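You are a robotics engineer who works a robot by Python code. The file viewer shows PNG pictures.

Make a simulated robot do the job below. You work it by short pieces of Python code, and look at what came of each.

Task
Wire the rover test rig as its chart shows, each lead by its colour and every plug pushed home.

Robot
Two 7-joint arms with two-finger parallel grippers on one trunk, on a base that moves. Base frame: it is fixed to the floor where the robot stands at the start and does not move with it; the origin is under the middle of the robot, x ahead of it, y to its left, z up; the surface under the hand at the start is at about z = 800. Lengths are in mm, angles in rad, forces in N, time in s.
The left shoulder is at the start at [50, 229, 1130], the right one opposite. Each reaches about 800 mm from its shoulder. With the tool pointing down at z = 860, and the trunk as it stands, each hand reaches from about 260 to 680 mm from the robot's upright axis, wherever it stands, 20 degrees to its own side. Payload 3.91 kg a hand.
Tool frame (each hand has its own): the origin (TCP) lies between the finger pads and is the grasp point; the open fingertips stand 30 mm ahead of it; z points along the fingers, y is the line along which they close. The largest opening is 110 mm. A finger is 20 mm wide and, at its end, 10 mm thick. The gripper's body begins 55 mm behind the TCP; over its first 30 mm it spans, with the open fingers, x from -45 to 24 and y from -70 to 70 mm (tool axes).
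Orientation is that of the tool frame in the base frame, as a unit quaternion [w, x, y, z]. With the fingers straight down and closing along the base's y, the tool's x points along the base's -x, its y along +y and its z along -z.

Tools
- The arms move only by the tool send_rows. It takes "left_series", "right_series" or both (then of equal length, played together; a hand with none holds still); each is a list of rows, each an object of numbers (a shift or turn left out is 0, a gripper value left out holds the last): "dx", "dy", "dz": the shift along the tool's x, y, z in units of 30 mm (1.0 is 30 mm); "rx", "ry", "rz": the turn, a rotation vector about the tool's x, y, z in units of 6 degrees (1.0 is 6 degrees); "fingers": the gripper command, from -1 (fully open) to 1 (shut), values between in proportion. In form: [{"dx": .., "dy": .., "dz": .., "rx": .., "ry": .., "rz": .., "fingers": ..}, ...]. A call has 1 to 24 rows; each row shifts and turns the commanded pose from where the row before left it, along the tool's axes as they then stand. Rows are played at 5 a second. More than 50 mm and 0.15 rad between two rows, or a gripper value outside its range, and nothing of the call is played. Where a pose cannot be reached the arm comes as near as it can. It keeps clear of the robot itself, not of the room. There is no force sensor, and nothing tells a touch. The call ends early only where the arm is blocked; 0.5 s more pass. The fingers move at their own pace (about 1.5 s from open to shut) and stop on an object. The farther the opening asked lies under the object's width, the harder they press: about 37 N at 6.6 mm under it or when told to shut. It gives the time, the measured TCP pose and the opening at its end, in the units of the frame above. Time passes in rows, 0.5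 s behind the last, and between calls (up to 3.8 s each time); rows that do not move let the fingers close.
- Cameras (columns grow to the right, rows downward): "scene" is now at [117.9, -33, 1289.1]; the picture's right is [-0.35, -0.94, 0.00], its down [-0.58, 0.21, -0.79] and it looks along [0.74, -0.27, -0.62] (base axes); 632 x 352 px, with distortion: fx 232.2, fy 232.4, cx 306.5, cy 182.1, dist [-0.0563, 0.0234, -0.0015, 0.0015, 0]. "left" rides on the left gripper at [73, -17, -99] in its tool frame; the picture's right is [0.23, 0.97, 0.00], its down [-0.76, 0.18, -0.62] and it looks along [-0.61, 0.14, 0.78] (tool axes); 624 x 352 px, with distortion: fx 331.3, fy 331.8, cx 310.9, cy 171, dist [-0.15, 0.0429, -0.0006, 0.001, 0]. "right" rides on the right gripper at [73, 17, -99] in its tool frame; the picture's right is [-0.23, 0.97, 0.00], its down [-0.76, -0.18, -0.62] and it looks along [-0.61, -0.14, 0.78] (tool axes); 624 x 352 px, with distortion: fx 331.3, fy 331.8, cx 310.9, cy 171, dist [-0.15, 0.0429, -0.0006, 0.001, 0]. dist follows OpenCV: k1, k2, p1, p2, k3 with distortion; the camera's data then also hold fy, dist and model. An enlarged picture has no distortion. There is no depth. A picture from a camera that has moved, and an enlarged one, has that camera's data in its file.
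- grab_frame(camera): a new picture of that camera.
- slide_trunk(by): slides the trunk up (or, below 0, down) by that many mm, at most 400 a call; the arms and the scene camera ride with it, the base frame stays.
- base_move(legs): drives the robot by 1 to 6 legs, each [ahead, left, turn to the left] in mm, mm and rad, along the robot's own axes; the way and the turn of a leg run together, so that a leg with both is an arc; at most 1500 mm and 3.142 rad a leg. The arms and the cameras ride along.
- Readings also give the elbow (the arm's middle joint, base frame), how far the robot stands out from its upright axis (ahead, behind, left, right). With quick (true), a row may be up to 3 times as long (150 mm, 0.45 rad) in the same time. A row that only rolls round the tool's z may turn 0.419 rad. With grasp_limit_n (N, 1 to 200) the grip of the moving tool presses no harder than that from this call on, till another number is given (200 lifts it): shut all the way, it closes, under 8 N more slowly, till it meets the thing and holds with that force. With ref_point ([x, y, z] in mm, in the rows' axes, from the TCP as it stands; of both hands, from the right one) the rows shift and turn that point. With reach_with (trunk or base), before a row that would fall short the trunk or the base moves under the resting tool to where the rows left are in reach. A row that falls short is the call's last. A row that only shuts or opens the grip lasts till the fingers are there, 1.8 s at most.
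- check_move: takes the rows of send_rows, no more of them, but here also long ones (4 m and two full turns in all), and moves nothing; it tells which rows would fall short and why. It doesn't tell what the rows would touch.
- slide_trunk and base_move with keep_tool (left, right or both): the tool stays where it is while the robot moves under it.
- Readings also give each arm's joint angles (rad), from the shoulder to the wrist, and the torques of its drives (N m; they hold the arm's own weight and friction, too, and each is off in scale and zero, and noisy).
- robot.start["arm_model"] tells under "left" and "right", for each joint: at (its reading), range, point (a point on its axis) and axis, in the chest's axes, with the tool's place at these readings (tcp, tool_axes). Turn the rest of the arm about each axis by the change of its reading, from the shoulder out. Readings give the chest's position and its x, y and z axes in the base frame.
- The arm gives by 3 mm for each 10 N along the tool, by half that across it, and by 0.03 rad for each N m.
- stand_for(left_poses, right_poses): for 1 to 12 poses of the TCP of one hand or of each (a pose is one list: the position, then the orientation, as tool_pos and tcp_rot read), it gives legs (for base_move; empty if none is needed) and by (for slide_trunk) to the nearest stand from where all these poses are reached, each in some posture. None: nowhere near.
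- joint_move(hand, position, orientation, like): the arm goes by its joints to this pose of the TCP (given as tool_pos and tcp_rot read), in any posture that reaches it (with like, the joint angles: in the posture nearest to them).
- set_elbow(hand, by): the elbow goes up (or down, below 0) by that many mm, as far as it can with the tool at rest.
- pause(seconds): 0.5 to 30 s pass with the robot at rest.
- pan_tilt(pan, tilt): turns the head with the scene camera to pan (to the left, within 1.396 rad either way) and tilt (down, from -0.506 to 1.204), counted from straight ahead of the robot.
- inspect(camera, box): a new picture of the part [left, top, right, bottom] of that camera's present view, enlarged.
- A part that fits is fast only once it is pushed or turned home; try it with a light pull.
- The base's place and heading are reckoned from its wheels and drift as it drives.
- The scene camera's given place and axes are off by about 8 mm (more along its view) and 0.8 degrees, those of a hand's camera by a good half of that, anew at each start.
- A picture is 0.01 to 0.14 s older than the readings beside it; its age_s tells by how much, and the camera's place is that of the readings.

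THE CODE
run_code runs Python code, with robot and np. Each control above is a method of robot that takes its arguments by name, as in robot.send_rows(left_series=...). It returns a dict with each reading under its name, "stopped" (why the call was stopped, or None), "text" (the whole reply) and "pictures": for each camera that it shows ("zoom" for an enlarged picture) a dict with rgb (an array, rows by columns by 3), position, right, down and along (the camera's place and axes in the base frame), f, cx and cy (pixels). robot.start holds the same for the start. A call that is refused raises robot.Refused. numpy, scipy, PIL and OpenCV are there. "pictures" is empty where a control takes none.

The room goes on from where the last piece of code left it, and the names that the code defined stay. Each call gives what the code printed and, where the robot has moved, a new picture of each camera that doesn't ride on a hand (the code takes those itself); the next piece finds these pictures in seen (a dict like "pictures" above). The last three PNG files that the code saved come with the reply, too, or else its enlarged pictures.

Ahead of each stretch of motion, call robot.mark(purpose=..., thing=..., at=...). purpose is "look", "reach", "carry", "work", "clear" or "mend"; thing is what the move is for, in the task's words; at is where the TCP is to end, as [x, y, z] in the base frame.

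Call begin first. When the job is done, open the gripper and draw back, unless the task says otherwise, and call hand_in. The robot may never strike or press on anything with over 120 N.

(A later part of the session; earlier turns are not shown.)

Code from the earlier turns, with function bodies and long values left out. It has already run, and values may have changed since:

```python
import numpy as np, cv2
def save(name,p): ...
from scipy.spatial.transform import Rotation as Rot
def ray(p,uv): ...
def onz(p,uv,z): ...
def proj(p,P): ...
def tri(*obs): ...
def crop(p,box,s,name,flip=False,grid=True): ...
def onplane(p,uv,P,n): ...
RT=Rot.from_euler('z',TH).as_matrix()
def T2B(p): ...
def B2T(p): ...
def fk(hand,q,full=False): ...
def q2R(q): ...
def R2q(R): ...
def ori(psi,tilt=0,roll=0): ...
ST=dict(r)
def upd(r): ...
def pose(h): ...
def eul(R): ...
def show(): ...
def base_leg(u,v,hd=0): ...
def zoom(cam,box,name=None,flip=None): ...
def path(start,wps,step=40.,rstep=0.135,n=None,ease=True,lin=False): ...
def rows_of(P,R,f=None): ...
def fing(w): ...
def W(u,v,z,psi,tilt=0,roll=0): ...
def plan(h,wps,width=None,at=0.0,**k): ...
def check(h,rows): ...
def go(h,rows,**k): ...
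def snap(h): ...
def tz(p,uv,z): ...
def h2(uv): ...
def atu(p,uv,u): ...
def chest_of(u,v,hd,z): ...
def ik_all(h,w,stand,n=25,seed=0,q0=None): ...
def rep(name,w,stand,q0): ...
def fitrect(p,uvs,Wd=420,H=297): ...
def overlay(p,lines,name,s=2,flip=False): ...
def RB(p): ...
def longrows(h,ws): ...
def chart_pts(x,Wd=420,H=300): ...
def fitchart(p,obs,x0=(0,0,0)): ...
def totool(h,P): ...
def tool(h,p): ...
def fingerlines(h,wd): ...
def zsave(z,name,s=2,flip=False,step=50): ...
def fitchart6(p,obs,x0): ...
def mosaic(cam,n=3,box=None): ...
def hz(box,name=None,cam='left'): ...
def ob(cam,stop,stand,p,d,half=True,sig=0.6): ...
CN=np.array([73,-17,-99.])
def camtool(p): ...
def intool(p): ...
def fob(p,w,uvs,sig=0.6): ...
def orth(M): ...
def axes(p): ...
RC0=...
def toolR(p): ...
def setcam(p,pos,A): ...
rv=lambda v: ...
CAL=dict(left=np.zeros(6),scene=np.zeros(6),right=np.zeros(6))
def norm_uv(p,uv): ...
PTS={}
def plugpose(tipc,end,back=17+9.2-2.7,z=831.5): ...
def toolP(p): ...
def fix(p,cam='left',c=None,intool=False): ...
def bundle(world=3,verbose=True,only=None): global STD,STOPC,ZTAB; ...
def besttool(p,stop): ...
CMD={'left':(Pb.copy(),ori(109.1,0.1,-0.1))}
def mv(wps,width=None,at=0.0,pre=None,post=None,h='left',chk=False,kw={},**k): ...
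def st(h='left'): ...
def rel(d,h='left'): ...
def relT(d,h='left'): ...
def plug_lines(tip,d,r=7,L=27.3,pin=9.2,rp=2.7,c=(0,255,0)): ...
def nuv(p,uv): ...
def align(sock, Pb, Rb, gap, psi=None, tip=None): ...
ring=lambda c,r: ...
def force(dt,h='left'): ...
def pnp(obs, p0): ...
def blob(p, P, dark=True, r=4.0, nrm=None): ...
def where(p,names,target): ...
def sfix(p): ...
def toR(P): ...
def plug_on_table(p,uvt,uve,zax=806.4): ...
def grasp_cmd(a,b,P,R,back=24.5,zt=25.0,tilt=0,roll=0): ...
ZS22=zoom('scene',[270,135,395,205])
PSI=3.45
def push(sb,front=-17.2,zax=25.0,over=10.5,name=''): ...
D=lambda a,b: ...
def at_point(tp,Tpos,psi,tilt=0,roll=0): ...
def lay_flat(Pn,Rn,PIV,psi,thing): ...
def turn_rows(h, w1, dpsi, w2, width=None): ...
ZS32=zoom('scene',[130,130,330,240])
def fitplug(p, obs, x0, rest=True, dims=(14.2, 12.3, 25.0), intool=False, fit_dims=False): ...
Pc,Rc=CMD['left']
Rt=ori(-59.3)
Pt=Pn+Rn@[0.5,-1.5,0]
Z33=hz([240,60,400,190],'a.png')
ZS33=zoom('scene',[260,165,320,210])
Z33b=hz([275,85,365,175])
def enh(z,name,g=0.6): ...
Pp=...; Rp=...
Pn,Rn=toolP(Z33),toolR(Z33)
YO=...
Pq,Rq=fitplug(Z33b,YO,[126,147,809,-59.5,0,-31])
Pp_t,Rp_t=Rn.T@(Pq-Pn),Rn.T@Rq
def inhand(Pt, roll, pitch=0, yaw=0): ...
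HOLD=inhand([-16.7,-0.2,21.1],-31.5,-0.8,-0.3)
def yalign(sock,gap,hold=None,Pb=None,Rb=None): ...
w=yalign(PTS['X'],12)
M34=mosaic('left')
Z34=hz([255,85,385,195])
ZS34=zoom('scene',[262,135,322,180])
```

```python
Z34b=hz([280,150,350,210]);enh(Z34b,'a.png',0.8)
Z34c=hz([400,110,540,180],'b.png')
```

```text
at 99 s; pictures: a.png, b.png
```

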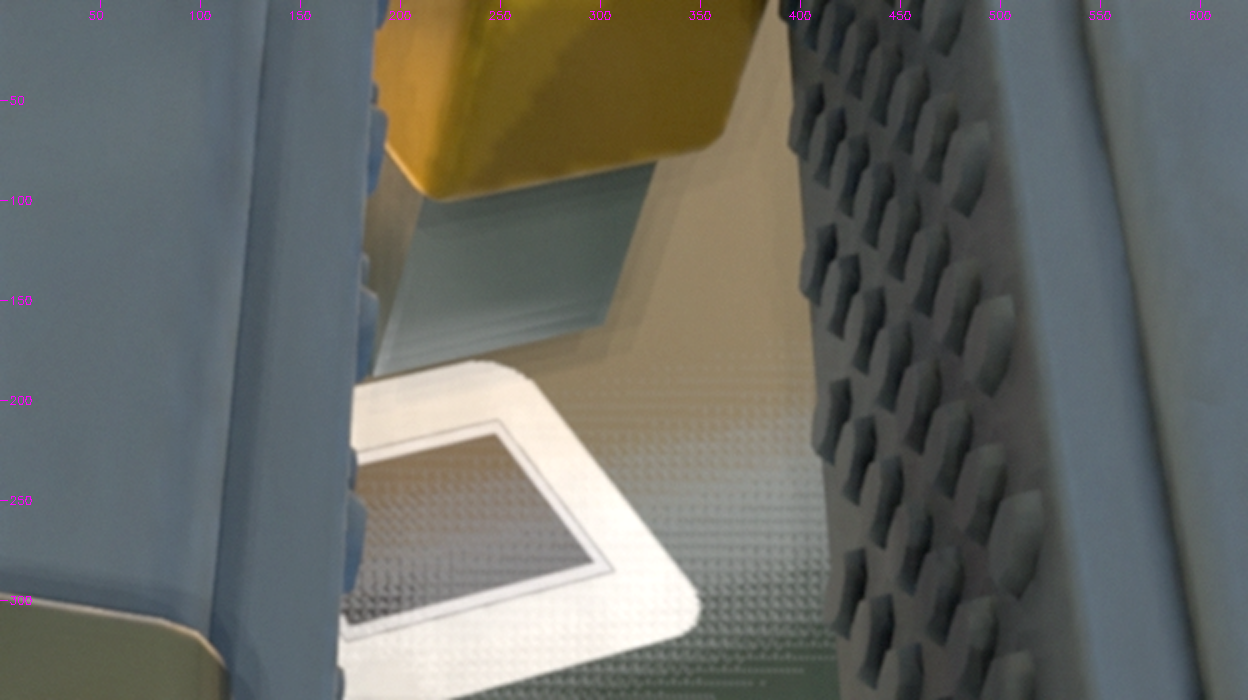

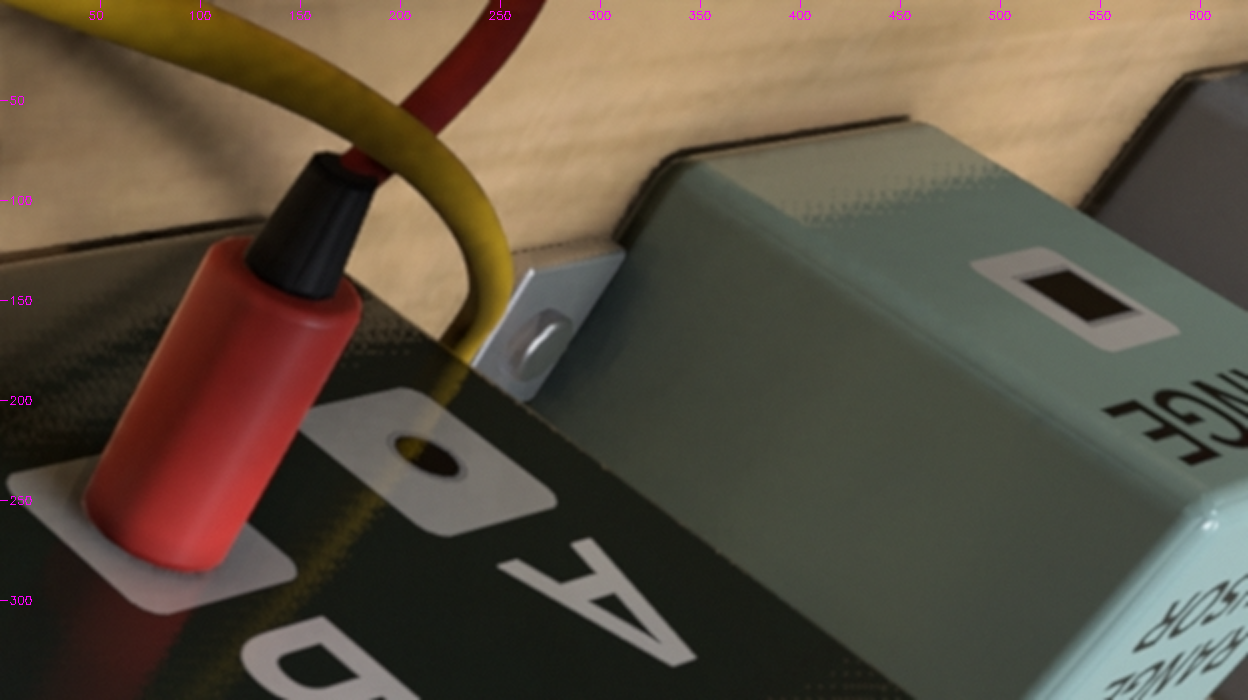

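```python
RPL=lambda:RT@Rot.from_euler('z',PSI,degrees=True).as_matrix()
def sc(k,sy,sz): return PTS[k]+RPL()@[0,sy*6.25,sz*4.85]
Pb,Rb_=pnp([(Z34b,sc('X',1,-1),h2((496,434))),(Z34b,sc('X',1,1),h2((594,562))),(Z34c,'A',h2((427,456))),(Z34c,'G',h2((1079,297))),(Z34c,'sGR',h2((545,346))),(M34,'sEL',(14,688))],Z34)
def in_plug(Pb,Rb,k,hold=None):
    Pt_,Rt_=hold or HOLD;Pp=Pb+Rb@Pt_;Rp=Rb@Rt_
    print(k,'in plug frame',Rp.T@(PTS[k]-Pp),'plug yaw,pitch,roll to socket',Rot.from_matrix(RPL().T@Rp).as_euler('ZYX',degrees=True));return Rp.T@(PTS[k]-Pp)
print(B2T(Pb),eul(Rb_));in_plug(Pb,Rb_,'X')
def ylines(hold=None,c=(0,255,0)):
    Pt_,Rt_=hold or HOLD;q=lambda x,a,b:[Pt_+Rt_@[x,sy*a,sz*b] for sy,sz in((1,1),(1,-1),(-1,-1),(-1,1),(1,1))]
    L=[(q(0,7.1,6.15),c),(q(-25,7.1,6.15),c),(q(10.9,5.6,3.85),c)]
    L+=[([Pt_+Rt_@[0,sy*5.6,3.85],Pt_+Rt_@[10.9,sy*5.6,3.85]],c) for sy in(1,-1)]
    L+=[([Pt_+Rt_@[0,sy*7.1,6.15],Pt_+Rt_@[-25,sy*7.1,6.15]],c) for sy in(1,-1)]
    return L
Z34d=hz([270,95,360,205]);e=enh(Z34d,'a.png',0.7)
overlay(fix(e,intool=True),ylines()+[([Rb_.T@(sc('X',sy,sz)-Pb) for sy,sz in((1,1),(1,-1),(-1,-1),(-1,1),(1,1))],(255,0,255))],'a.png',2)
```

```text
pnp [-1.09 -2.51 -0.6  -0.9   2.68  0.5 ] [-2.2 -0.5  1.4  4.3  2.9 -2.1  0.4 -0.7 -2.9 -1.2  0.  -4. ]
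[197.01 101.37 856.54] [ 3.97 -0.67 31.33]
X in plug frame [25.37  1.86  1.2 ] plug yaw,pitch,roll to socket [ 0.2   0.04 -0.17]
at 99 s; pictures: a.png
```

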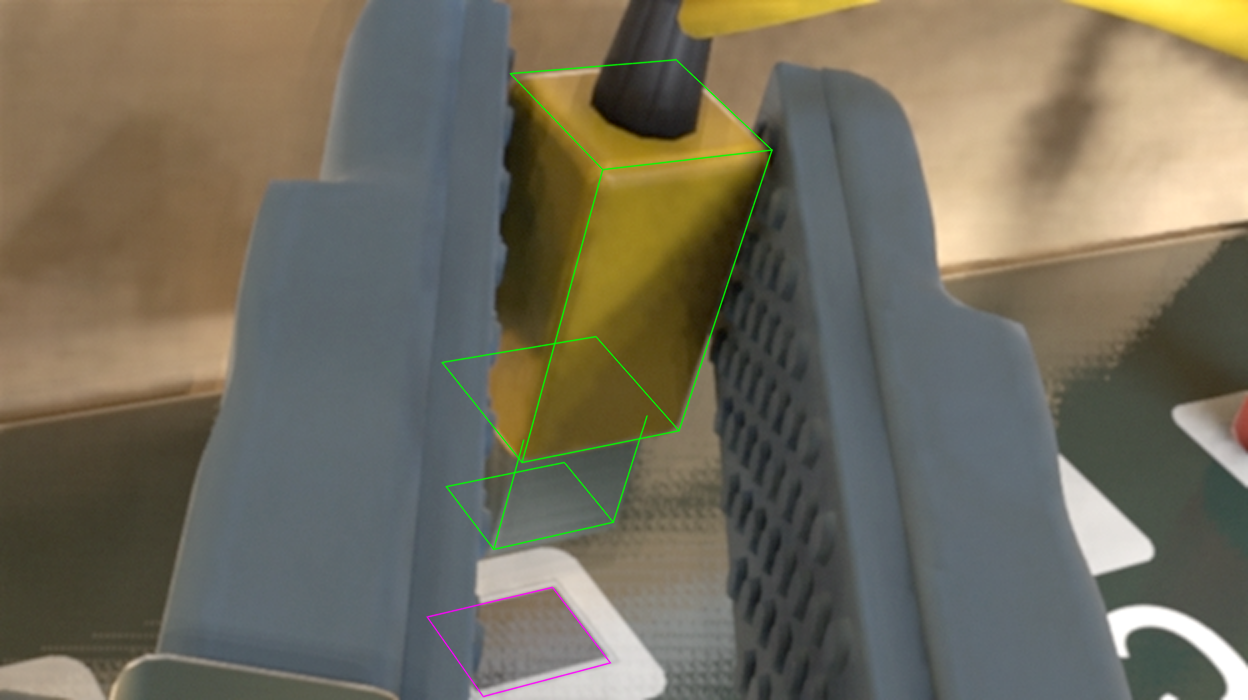

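```python
def rect_centre(p,k,uv_lb,uv_lt,Pb,Rb):
    f=setcam(p,Pb+Rb@(CN+RC0@CAL['left'][:3]),Rb@RC0@rv(CAL['left'][3:]/1000));n=RPL()[:,0]
    a,b=onplane(f,h2(uv_lb),PTS[k],n),onplane(f,h2(uv_lt),PTS[k],n);print('hole side',RPL().T@(b-a))
    return proj(f,(a+b)/2-RPL()[:,1]*6.2)
uvX=rect_centre(Z34b,'X',(496,434),(594,562),Pb,Rb_)
ob('left','34',4,Z34b,dict(X=tuple(uvX)),False,1.5)
ob('left','34',4,Z34c,dict(A=(427,456),G=(1079,297),sGR=(545,346)),sig=1.3)
ob('left','34',4,M34,dict(sEL=(14,686)),False,4.0)
ob('scene','s34',4,ZS34,dict(C=(347,373)),sig=1.0)
ob('scene','s32',4,ZS32,dict(A=(748,235),G=(436,320),sGR=(558,308),sGL=(351,367),sLR=(211,382)),sig=0.8)
bundle(world=4,only=['A','C','X','Y','G','E'])
Pb,Rb_=besttool(Z34,'34');print(B2T(Pb),eul(Rb_),STOPC[('left','34')]);e=in_plug(Pb,Rb_,'X')
d=B2T(PTS['A'])-B2T(PTS['Y']);print(np.degrees(np.arctan2(-d[0],d[1])))
```

```text
hole side [ 0.   -0.01  8.93]
cost 85.5 table z 799.8 +- 0.73 finger [-0.19  0.99 -0.19] stands {3: array([ -8.36, -13.19, -16.11])}
left [ -2.06   0.66  -9.04 -17.2    5.11   2.69] +- [0.2  0.36 0.64 1.68 1.16 1.18]
scene [-0.24  0.78  5.1  -5.22 -8.07 -1.48] +- [1.61 1.59 1.17 2.08 2.03 1.36]
A [229.4  258.24 839.53] +- [0.59 0.57 0.7 ]
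C [234.07 178.42 839.33] +- [0.63 0.57 0.7 ]
E [248.3  -65.92 839.56] +- [1.04 0.94 0.72]
G [221.95 393.32 839.72] +- [0.48 0.5  0.66]
X [237.64 118.32 839.82] +- [0.69 0.59 0.7 ]
Y [240.27  73.85 839.56] +- [0.75 0.68 0.71]
   big ('left', '4', 'b1e', [1.1, -2.6])
   big ('left', '34', 'sEL', [-0.4, -2.6])
   big ('finger', [-10.0, 55.25, 30.0], [-0.3, 4.7])
   big ('finger', [-10.0, 14.0, 30.0], [0.9, -3.6])
[196.96 103.   856.84] [ 4.02 -0.53 31.24] [-0.97 -0.26 -0.59  0.76 -0.37 -0.49]
X in plug frame [25.13  1.75  1.23] plug yaw,pitch,roll to socket [ 0.17 -0.08 -0.27]
3.3741043492042393
at 99 s; pictures: none, as the robot has not moved
```

```python
tq0=np.array(ST['left_joint torques'])
w0=yalign(PTS['X'],4,None,Pb,Rb_);w=yalign(PTS['X'],-4,None,Pb,Rb_)
robot.mark(purpose='work',thing='the yellow plug, into controller socket X',at=yalign(PTS['X'],-13.5)[0].tolist())
mv([w0,w],n=5,lin=True);st();print('force',force(np.array(ST['left_joint torques'])-tq0))
Z35=hz([270,95,360,205]);e=enh(Z35,'a.png',0.7);Z35c=hz([380,90,540,190],'b.png')
overlay(fix(e,intool=True),ylines(),'c.png',2)
```

```text
left T [211.32 105.4  858.1 ] [ 3.64 -0.93 31.98] err [-0.87 -0.64 -0.8 ] w 17.7 elbow [ 108.  269. 1109.] q [1.51, 0.55, -1.92, 0.86, -1.49, 1.8, -1.83] t 100.6 None
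force [ 1.38 -0.61 -1.16]
at 101 s; pictures: scene, a.png, b.png, c.png
```

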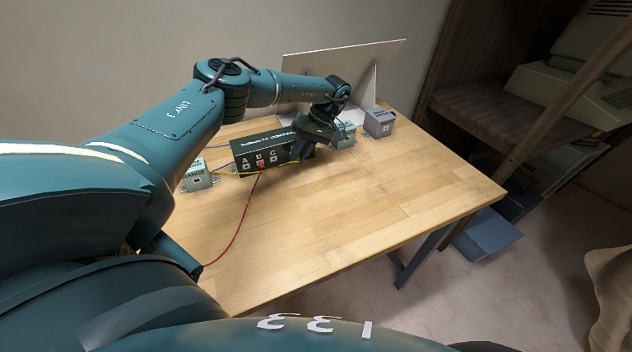

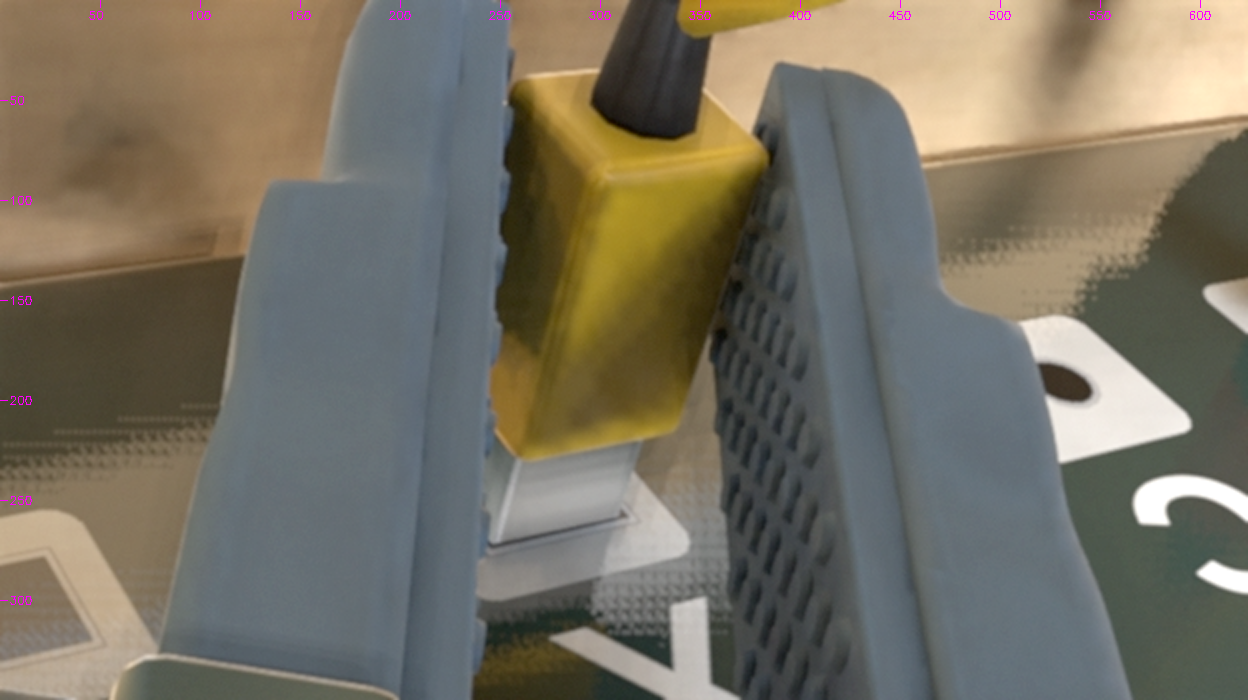

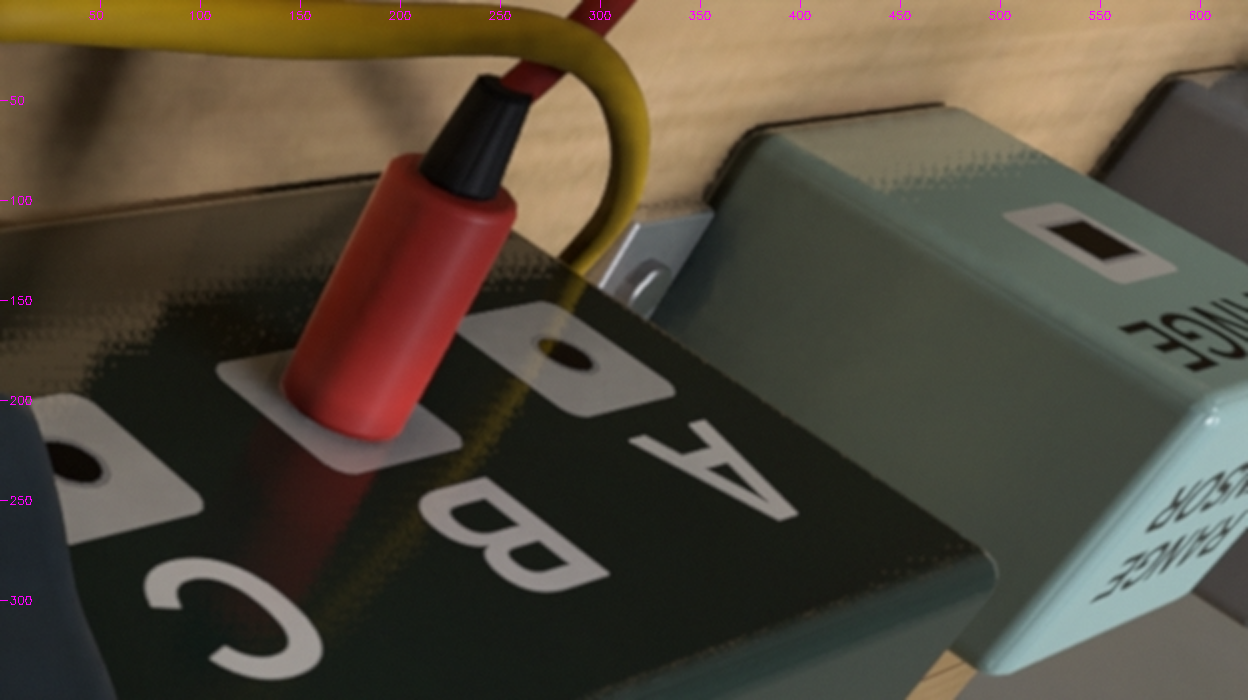

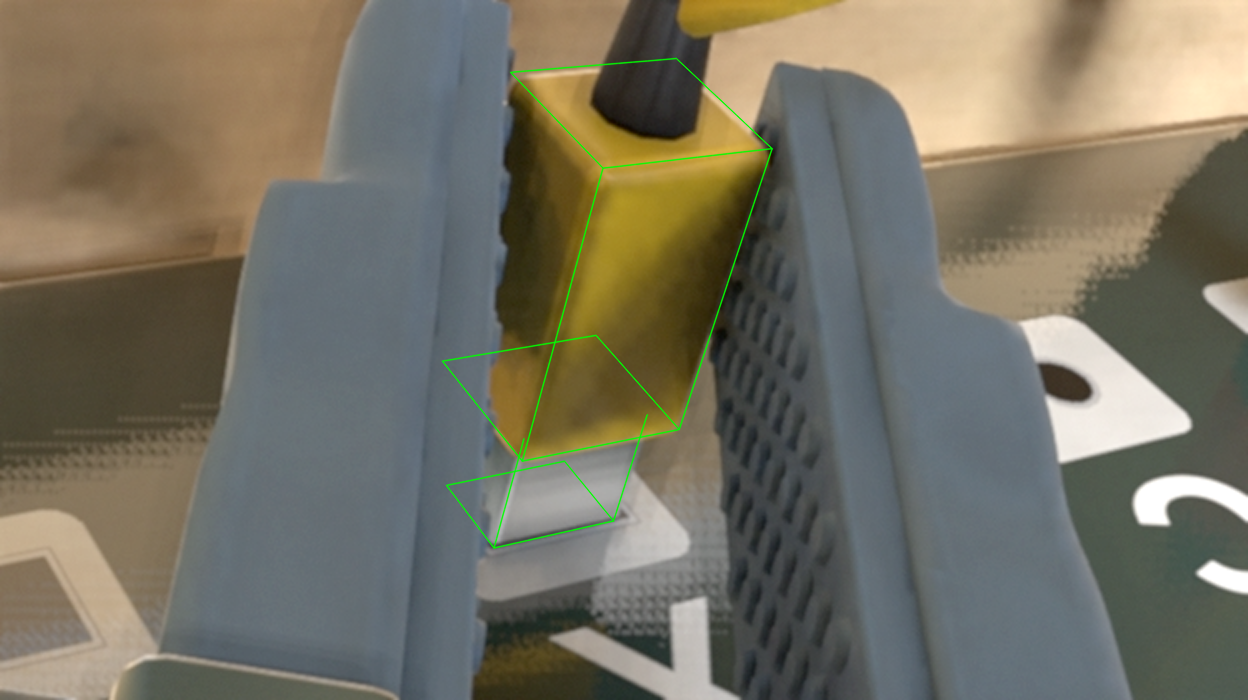

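```python
def along(d): P,R=CMD['left'];return (P+RPL()[:,0]*d,R)
w=along(21)
robot.mark(purpose='work',thing='the yellow plug, home into controller socket X',at=w[0].tolist())
mv([w],n=6,ease=False);st();print('force',force(np.array(ST['left_joint torques'])-tq0))
Z36=hz([270,95,360,205]);e=enh(Z36,'a.png',0.7)
overlay(fix(e,intool=True),ylines(),'a.png',2)
ZS36=zoom('scene',[262,135,322,180]);enh(ZS36,'b.png');
```

```text
left T [217.55 108.49 858.2 ] [ 1.01 -0.45 31.78] err [-15.6    1.19  -0.7 ] w 17.7 elbow [ 108.  268. 1108.] q [1.51, 0.55, -1.93, 0.84, -1.51, 1.78, -1.89] t 102.1 None
force [38.62 -6.61 -4.15]
at 102 s; pictures: scene, a.png, b.png
```

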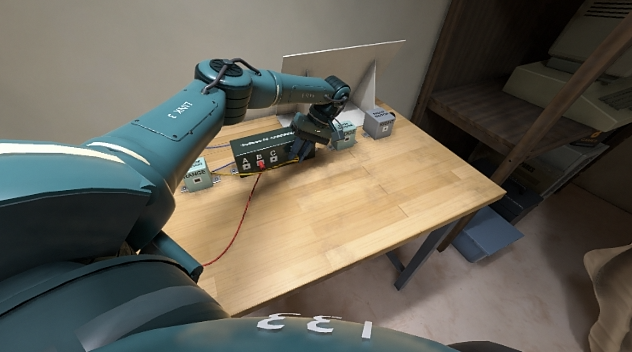

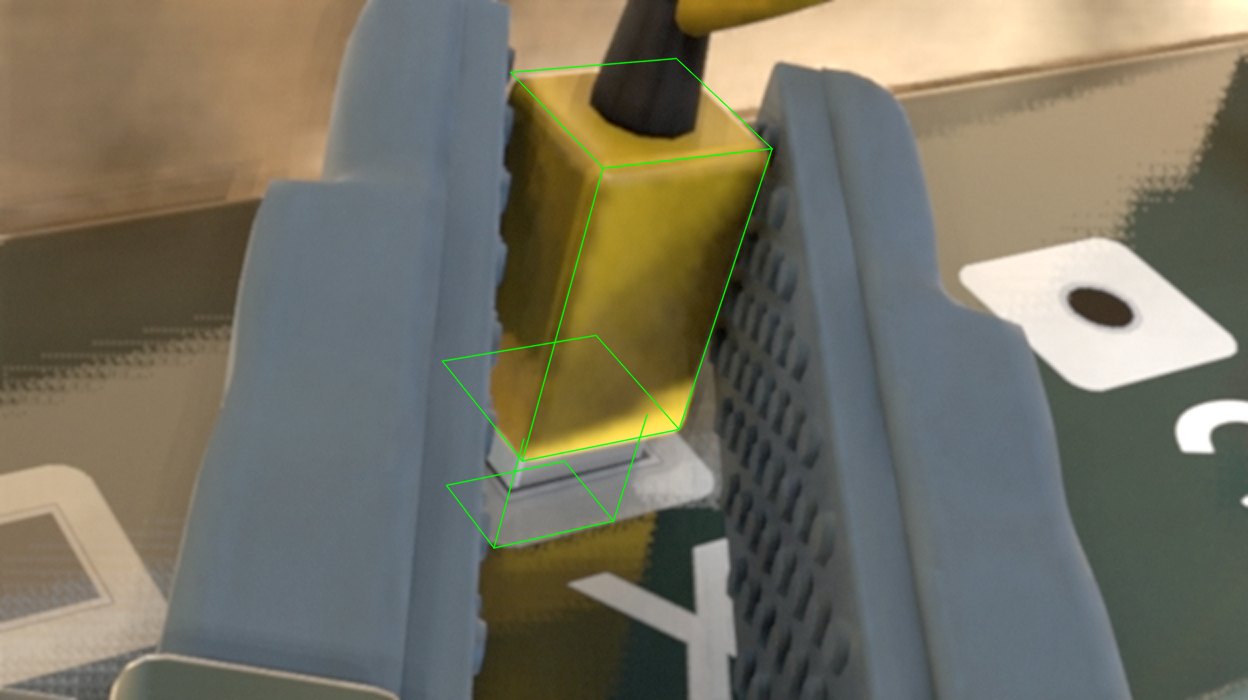

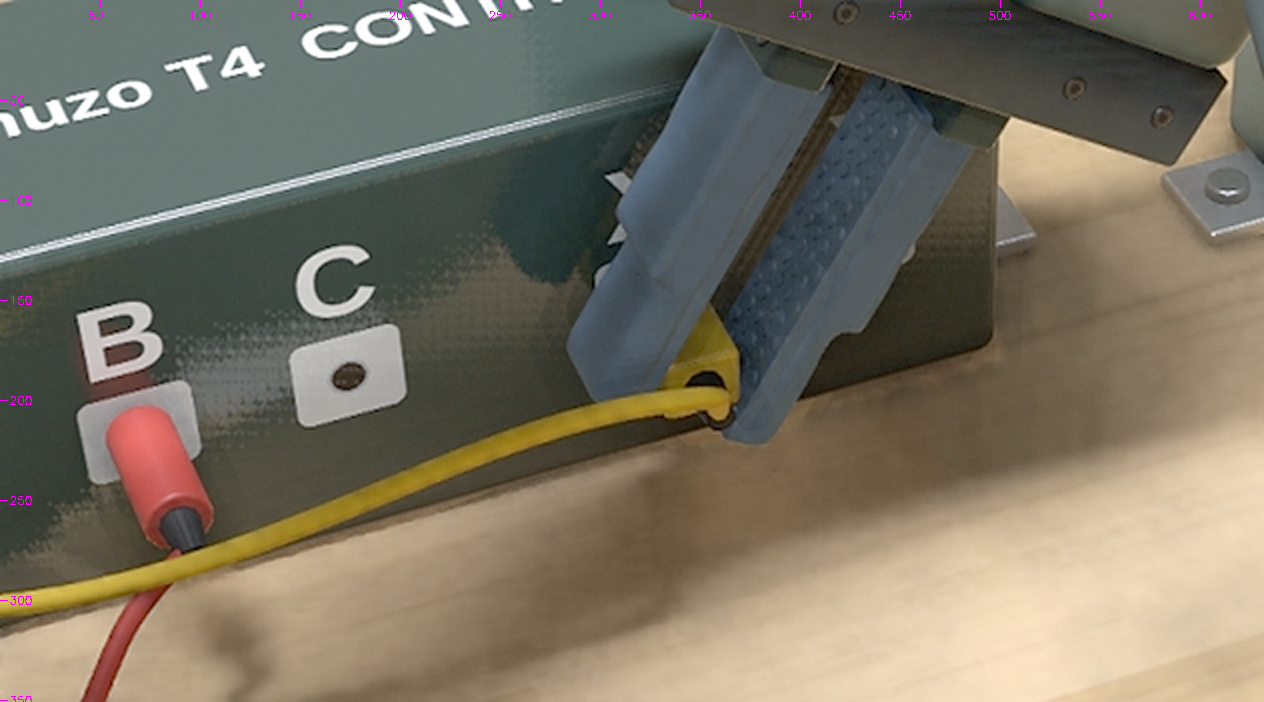

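```python
def about(Pw,rvec,shift=(0,0,0)):
    P,R=CMD['left'];Q=rv(np.radians(rvec));return (Pw+Q@(P-Pw)+np.array(shift,float),Q@R)
Pn,Rn=toolP(Z36),toolR(Z36);Rp=Rn@HOLD[1];dr=Rot.from_matrix(RPL()@Rp.T).as_rotvec(degrees=True);print('turn needed',RT.T@dr)
Pc,Rc=CMD['left'];pw=Pc+Rc@HOLD[0]
print('plug cmd - actual, rig frame',RPL().T@(pw-(Pn+Rn@HOLD[0])))
w=about(pw,dr,RPL()@[4,1.0,0])
robot.mark(purpose='work',thing='the yellow plug, home into controller socket X',at=w[0].tolist())
mv([w],n=3,ease=False);st();print('force',force(np.array(ST['left_joint torques'])-tq0))
Z37=hz([270,95,360,205]);e=enh(Z37,'a.png',0.7)
overlay(fix(e,intool=True),ylines(),'a.png',2)
```

```text
turn needed [-0.26  0.17  2.92]
plug cmd - actual, rig frame [15.52 -0.51  1.46]
STOPPED stopped in row 3 (left hand): the arm was blocked; the commanded pose is now the measured one
time: 103.5
left_tool_pos: [811.3, -36.7, 857.6]
left_tcp_rot: [0.049, 0.152, 0.949, 0.272]
left_gripper_width: 17.7
left_joint angles: [1.515, 0.552, -1.93, 0.874, -1.524, 1.778, -1.866]
left_joint torques: [14.83, 1.38, 4.08, -1.04, -0.83, -1.84, 0.04]
left_elbow: [763.2, 152.3, 1105.8]
right_tool_pos: [124.0, -82.8, 1156.6]
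right_tcp_rot: [0.001, 0.6, 0.8, -0.001]
right_gripper_width: 109.9
rig
left T [218.35 107.08 857.6 ] [ 0.97  0.7  32.08] err [0. 0. 0.] w 17.7 elbow [ 111.  270. 1106.] q [1.51, 0.55, -1.93, 0.87, -1.52, 1.78, -1.87] t 103.5 stopped in row 3 (left hand): the arm was blocked; the commanded pose is now the measured one
force [ 8.59 -4.91 -8.46]
at 104 s; pictures: scene, a.png
```

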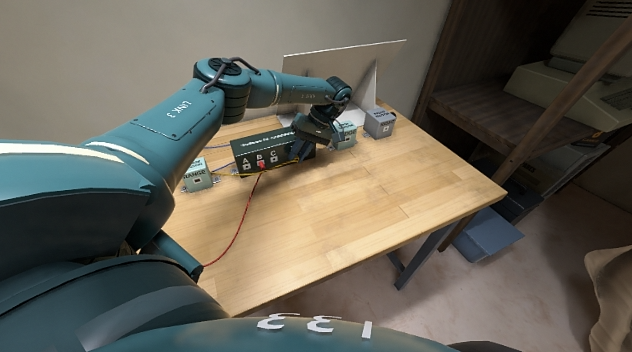

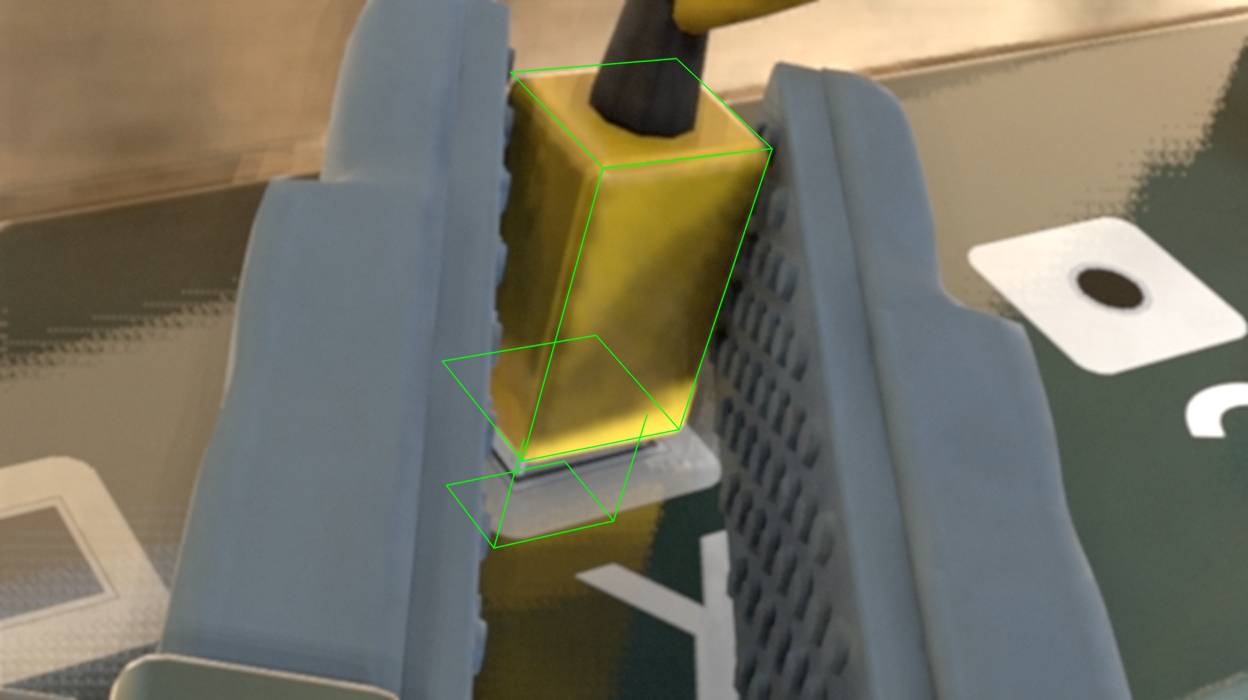

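```python
def sc(k,sy,sz): return PTS[k]+RPL()@[0,sy*6.2,sz*4.5]
for Z,c,y1,y2,x1 in[(Z35,(1066,382),(47,560),(92,642),(626,515)),(Z36,(1101,307),(51,512),(103,598),(651,454)),(Z37,(1110,288),(56,507),(108,593),(656,443))]:
    Pb,Rb_=pnp([(Z,'C',h2(c)),(Z,sc('Y',1,-1),h2(y1)),(Z,sc('Y',1,1),h2(y2)),(Z,sc('X',1,1),h2(x1))],Z);in_plug(Pb,Rb_,'X')
M37=mosaic('left');save('m.png',M37)
ZS37=zoom('scene',[255,65,385,175]);enh(ZS37,'b.png',0.7)
Z37b=hz([285,140,345,185]);enh(Z37b,'a.png',0.9)
print(ST['left_joint torques'],tq0)
```

```text
pnp [ 0.51 -0.41 -1.14  0.64  0.01  0.31] [-1.4 -1.2 -0.8 -1.1  0.8  0.1  1.   2.2]
X in plug frame [10.17 -0.02  0.42] plug yaw,pitch,roll to socket [0.02 0.29 0.46]
pnp [-0.15 -0.84  0.16  0.2   0.36 -0.43] [ 0.2 -1.8  0.6 -0.2 -0.5 -0.4 -0.4  2.2]
X in plug frame [4.17 0.19 0.43] plug yaw,pitch,roll to socket [-2.89 -0.17  0.24]
pnp [ 0.24 -0.5  -0.46  0.14  0.12  0.02] [-0.3 -1.3  0.4 -0.7 -0.3 -0.3  0.1  2.2]
X in plug frame [3.03 0.36 0.54] plug yaw,pitch,roll to socket [-3.58 -1.12  0.55]
[14.83, 1.38, 4.08, -1.04, -0.83, -1.84, 0.04] [16.31  0.65  4.05  1.   -0.3   0.38 -0.02]
at 104 s; pictures: m.png, b.png, a.png
```

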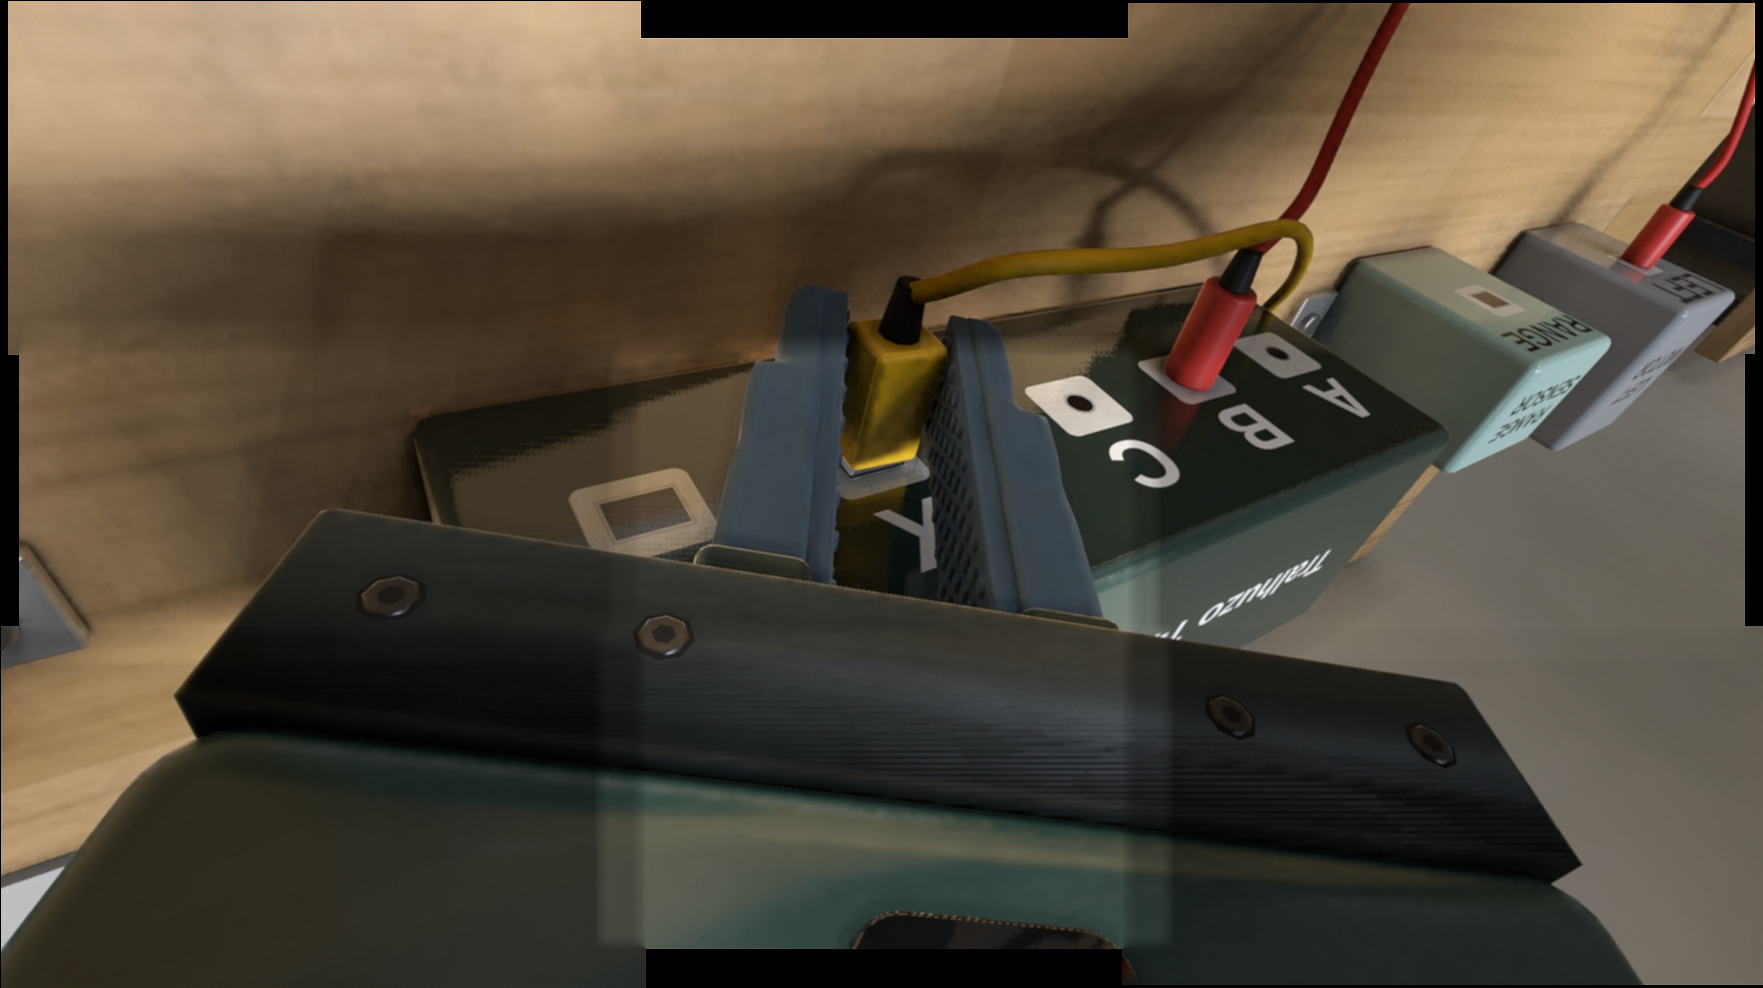

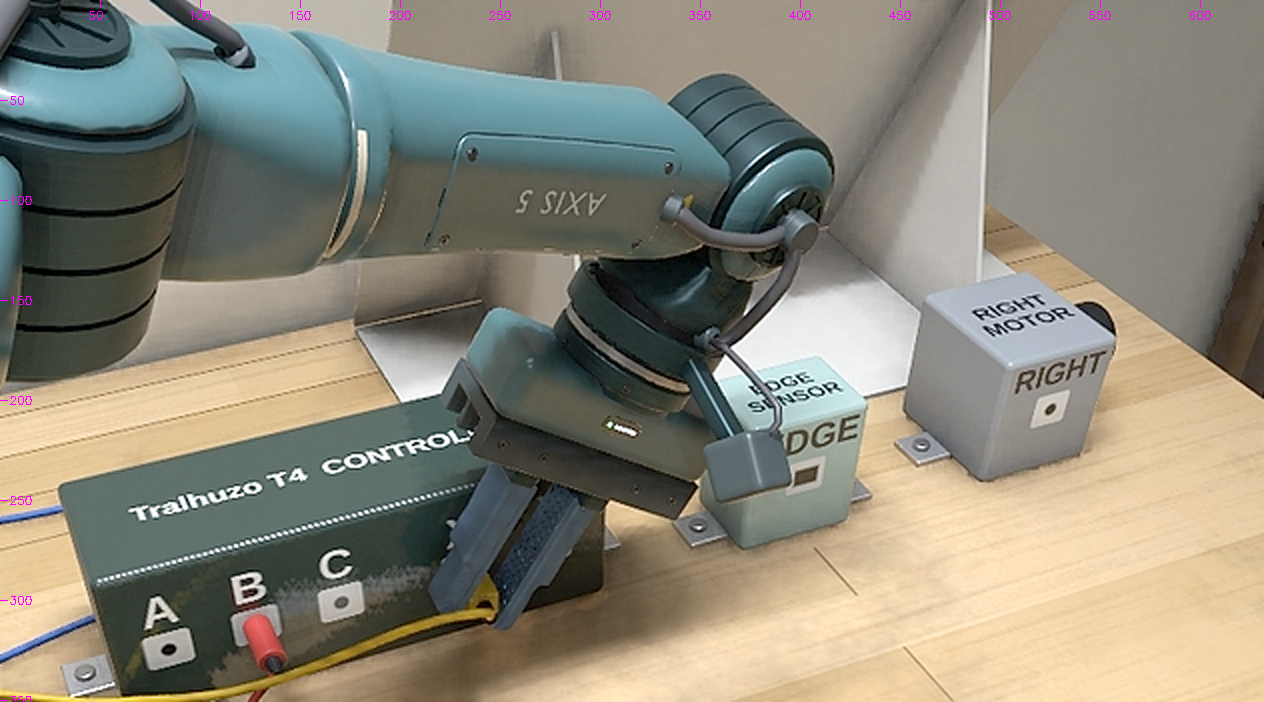

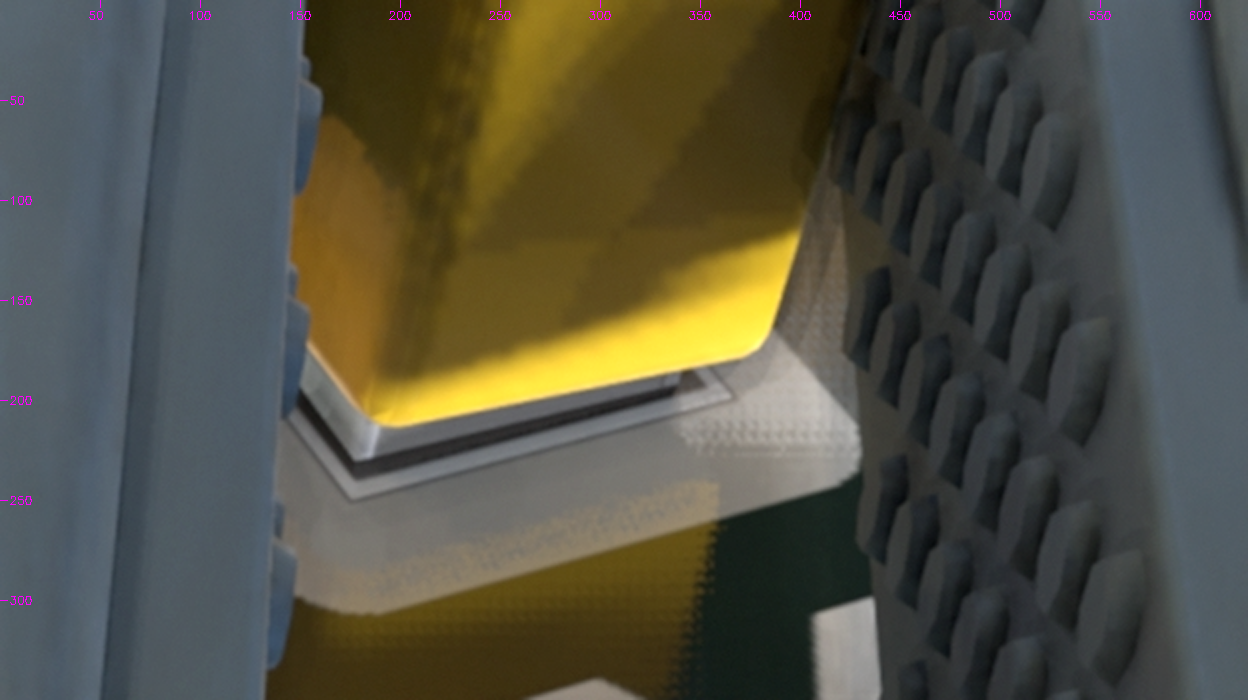

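```python
print('T',B2T(PTS['T']))
f=sfix(ZS22);n=RPL()[:,0]
for uv in[(452,352),(446,518),(200,425)]: print('face',RPL().T@(onplane(f,h2(uv),PTS['X'],n)-PTS['X']))
f=sfix(ZS37);Pb,Rb_=pnp([(Z37,'C',h2((1110,288))),(Z37,sc('Y',1,-1),h2((56,507))),(Z37,sc('Y',1,1),h2((108,593))),(Z37,sc('X',1,1),h2((656,443)))],Z37)
off=np.array(h2((341,603)))-proj(f,PTS['C']);print('scene off px',off)
for uv in[(678,517),(697,486),(472,457),(490,428)]:
    X=onplane(f,np.array(h2(uv))-off,Pb+Rb_@[24,0,0],Rb_[:,0]);print('rail',Rb_.T@(X-Pb))
for tp in[(-24,-60,-55),(-24,-40,-55),(-24,-30,-55),(-45,-70,-55),(-45,-40,-55),(-45,-30,-55),(-45,-20,-55),(-12,-35,-48),(-10,-29,-30),(-10,-24,10)]:
    print(tp,RPL().T@(Pb+Rb_@np.array(tp,float)-PTS['X']))
```

```text
T [275.41 259.43 882.93]
face [ -0.   -72.73  43.87]
face [  0.   -72.21 -37.31]
face [ 0.   16.93 45.45]
pnp [ 0.24 -0.5  -0.46  0.14  0.12  0.02] [-0.3 -1.3  0.4 -0.7 -0.3 -0.3  0.1  2.2]
scene off px [ 0.45 -0.01]
rail [ 24.   -54.01 -57.85]
rail [ 24.   -53.04 -74.67]
rail [ 24.    55.64 -54.8 ]
rail [ 24.    55.13 -69.11]
(-24, -60, -55) [ -0.69 -91.46  32.26]
(-24, -40, -55) [  0.06 -74.52  42.87]
(-24, -30, -55) [  0.43 -66.06  48.17]
(-45, -70, -55) [  19.91 -100.99   27.17]
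(-45, -40, -55) [ 21.03 -75.59  43.09]
(-45, -30, -55) [ 21.4  -67.12  48.39]
(-45, -20, -55) [ 21.78 -58.65  53.7 ]
(-12, -35, -48) [-11.49 -65.98  39.46]
(-10, -29, -30) [-12.62 -51.27  27.37]
(-10, -24, 10) [-11.01 -25.86  -3.89]
at 104 s; pictures: none, as the robot has not moved
```

```python
HOLD2=inhand([-16.7,0,23.5],0,0,0)
CMD['left']=(0.5*(Pb+pose('left')[0]),toolR(Z37))
def hand_for(front,hold,yaw=0):
    Rpl=RT@Rot.from_euler('z',PSI+yaw,degrees=True).as_matrix();Rt=Rpl@hold[1].T;return (front-Rt@hold[0],Rt)
fr=PTS['X']-RPL()[:,0]*3.2
w1=hand_for(fr-RPL()[:,0]*2,inhand([-16.7,0,22],-18),-1);w2=hand_for(fr,HOLD2)
robot.mark(purpose='mend',thing='the yellow plug in socket X, gripped anew with the hand upright',at=w2[0].tolist())
mv([w1,w2],pre=[dict(fingers=fing(27))]);st()
Z38=hz([215,95,395,215]);enh(Z38,'a.png',0.8)
```

```text
left T [219.16 115.81 860.4 ] [ 4.6  -0.54 -0.3 ] err [ 1.39 -1.31 -2.92] w 27.0 elbow [ 141.  401. 1115.] q [1.53, 0.98, -1.78, 1.4, -1.54, 1.33, -1.7] t 105.5 None
at 106 s; pictures: scene, a.png
```

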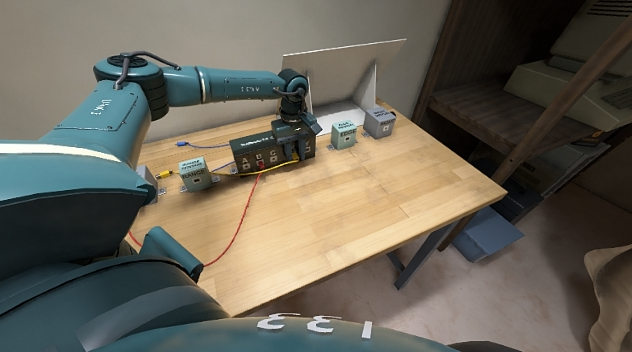

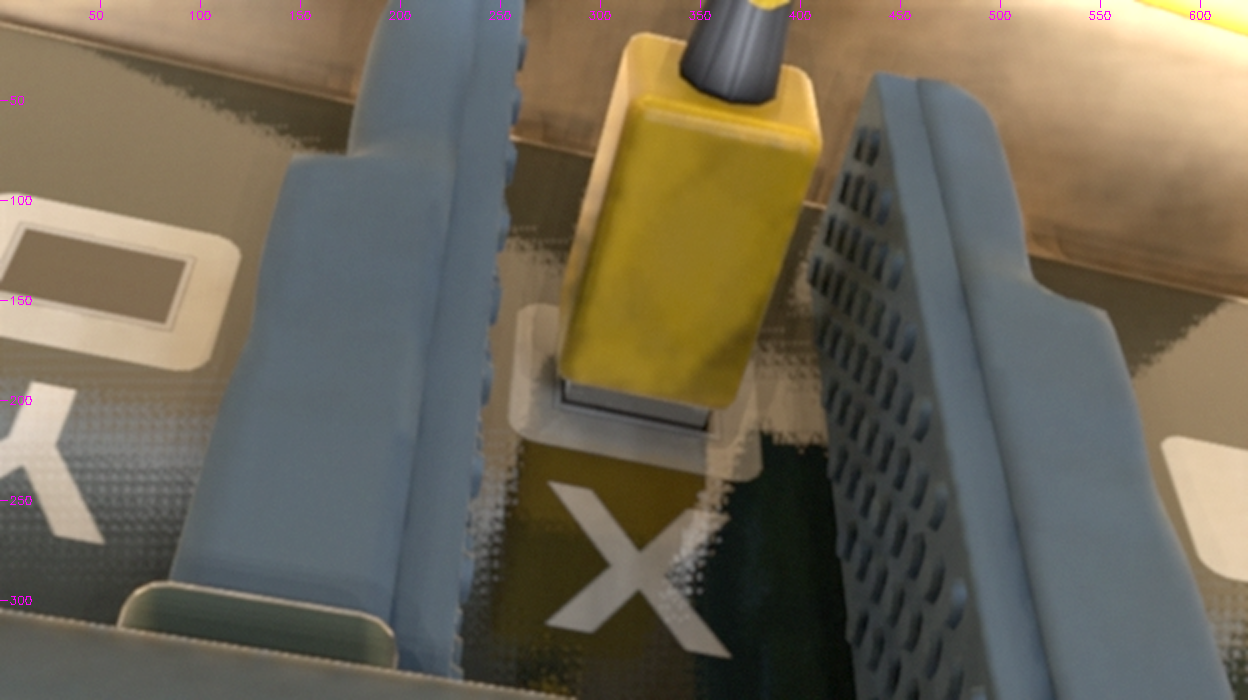

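```python
Pb,Rb_=pnp([(Z38,sc('Y',1,-1),h2((186,263))),(Z38,sc('Y',1,1),h2((164,322))),(Z38,sc('Y',-1,-1),h2((27,229))),(Z38,sc('X',1,1),h2((708,432))),(Z38,sc('X',-1,1),h2((560,402)))],Z38)
print(B2T(Pb),eul(Rb_),Rb_.T@(PTS['X']-Pb))
CMD['left']=(Pb,Rb_)
w=hand_for(PTS['X']-RPL()[:,0]*4.2,inhand([-15.5,0,22],0))
robot.mark(purpose='mend',thing='the yellow plug in socket X, gripped anew with the hand upright',at=w[0].tolist())
mv([w],n=1,post=[dict(fingers=1.0)]);st();tq0=np.array(ST['left_joint torques'])
Z39=hz([215,95,395,215]);enh(Z39,'b.png',0.8)
if 12<ST['left_gripper_width']<15:
    w=along(4.2+10.5)
    robot.mark(purpose='work',thing='the yellow plug, home into controller socket X',at=w[0].tolist())
    mv([w],n=5,ease=False);st();print('force',force(np.array(ST['left_joint torques'])-tq0))
    Z40=hz([215,95,395,215]);enh(Z40,'a.png',0.8)
```

```text
pnp [ 0.92 -0.   -0.1  -0.54  0.1   0.46] [-0.7 -1.3 -0.6  0.3  1.7 -0.2 -0.5  0.5  0.1  0.9]
[220.22 116.23 859.54] [ 4.61 -0.58 -0.28] [-17.73   0.78  19.55]
left T [217.19 116.93 862.6 ] [ 3.09 -0.02  0.11] err [-0.78 -0.2   0.78] w 13.7 elbow [ 142.  403. 1119.] q [1.54, 0.99, -1.78, 1.42, -1.55, 1.34, -1.71] t 106.2 None
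left T [221.8  117.04 862.2 ] [ 2.98 -1.67  0.34] err [-10.84  -0.98   0.38] w 13.7 elbow [ 143.  396. 1120.] q [1.53, 0.98, -1.77, 1.36, -1.51, 1.35, -1.75] t 107.5 None
force [24.11 -3.37 -3.94]
at 107 s; pictures: scene, b.png, a.png
```

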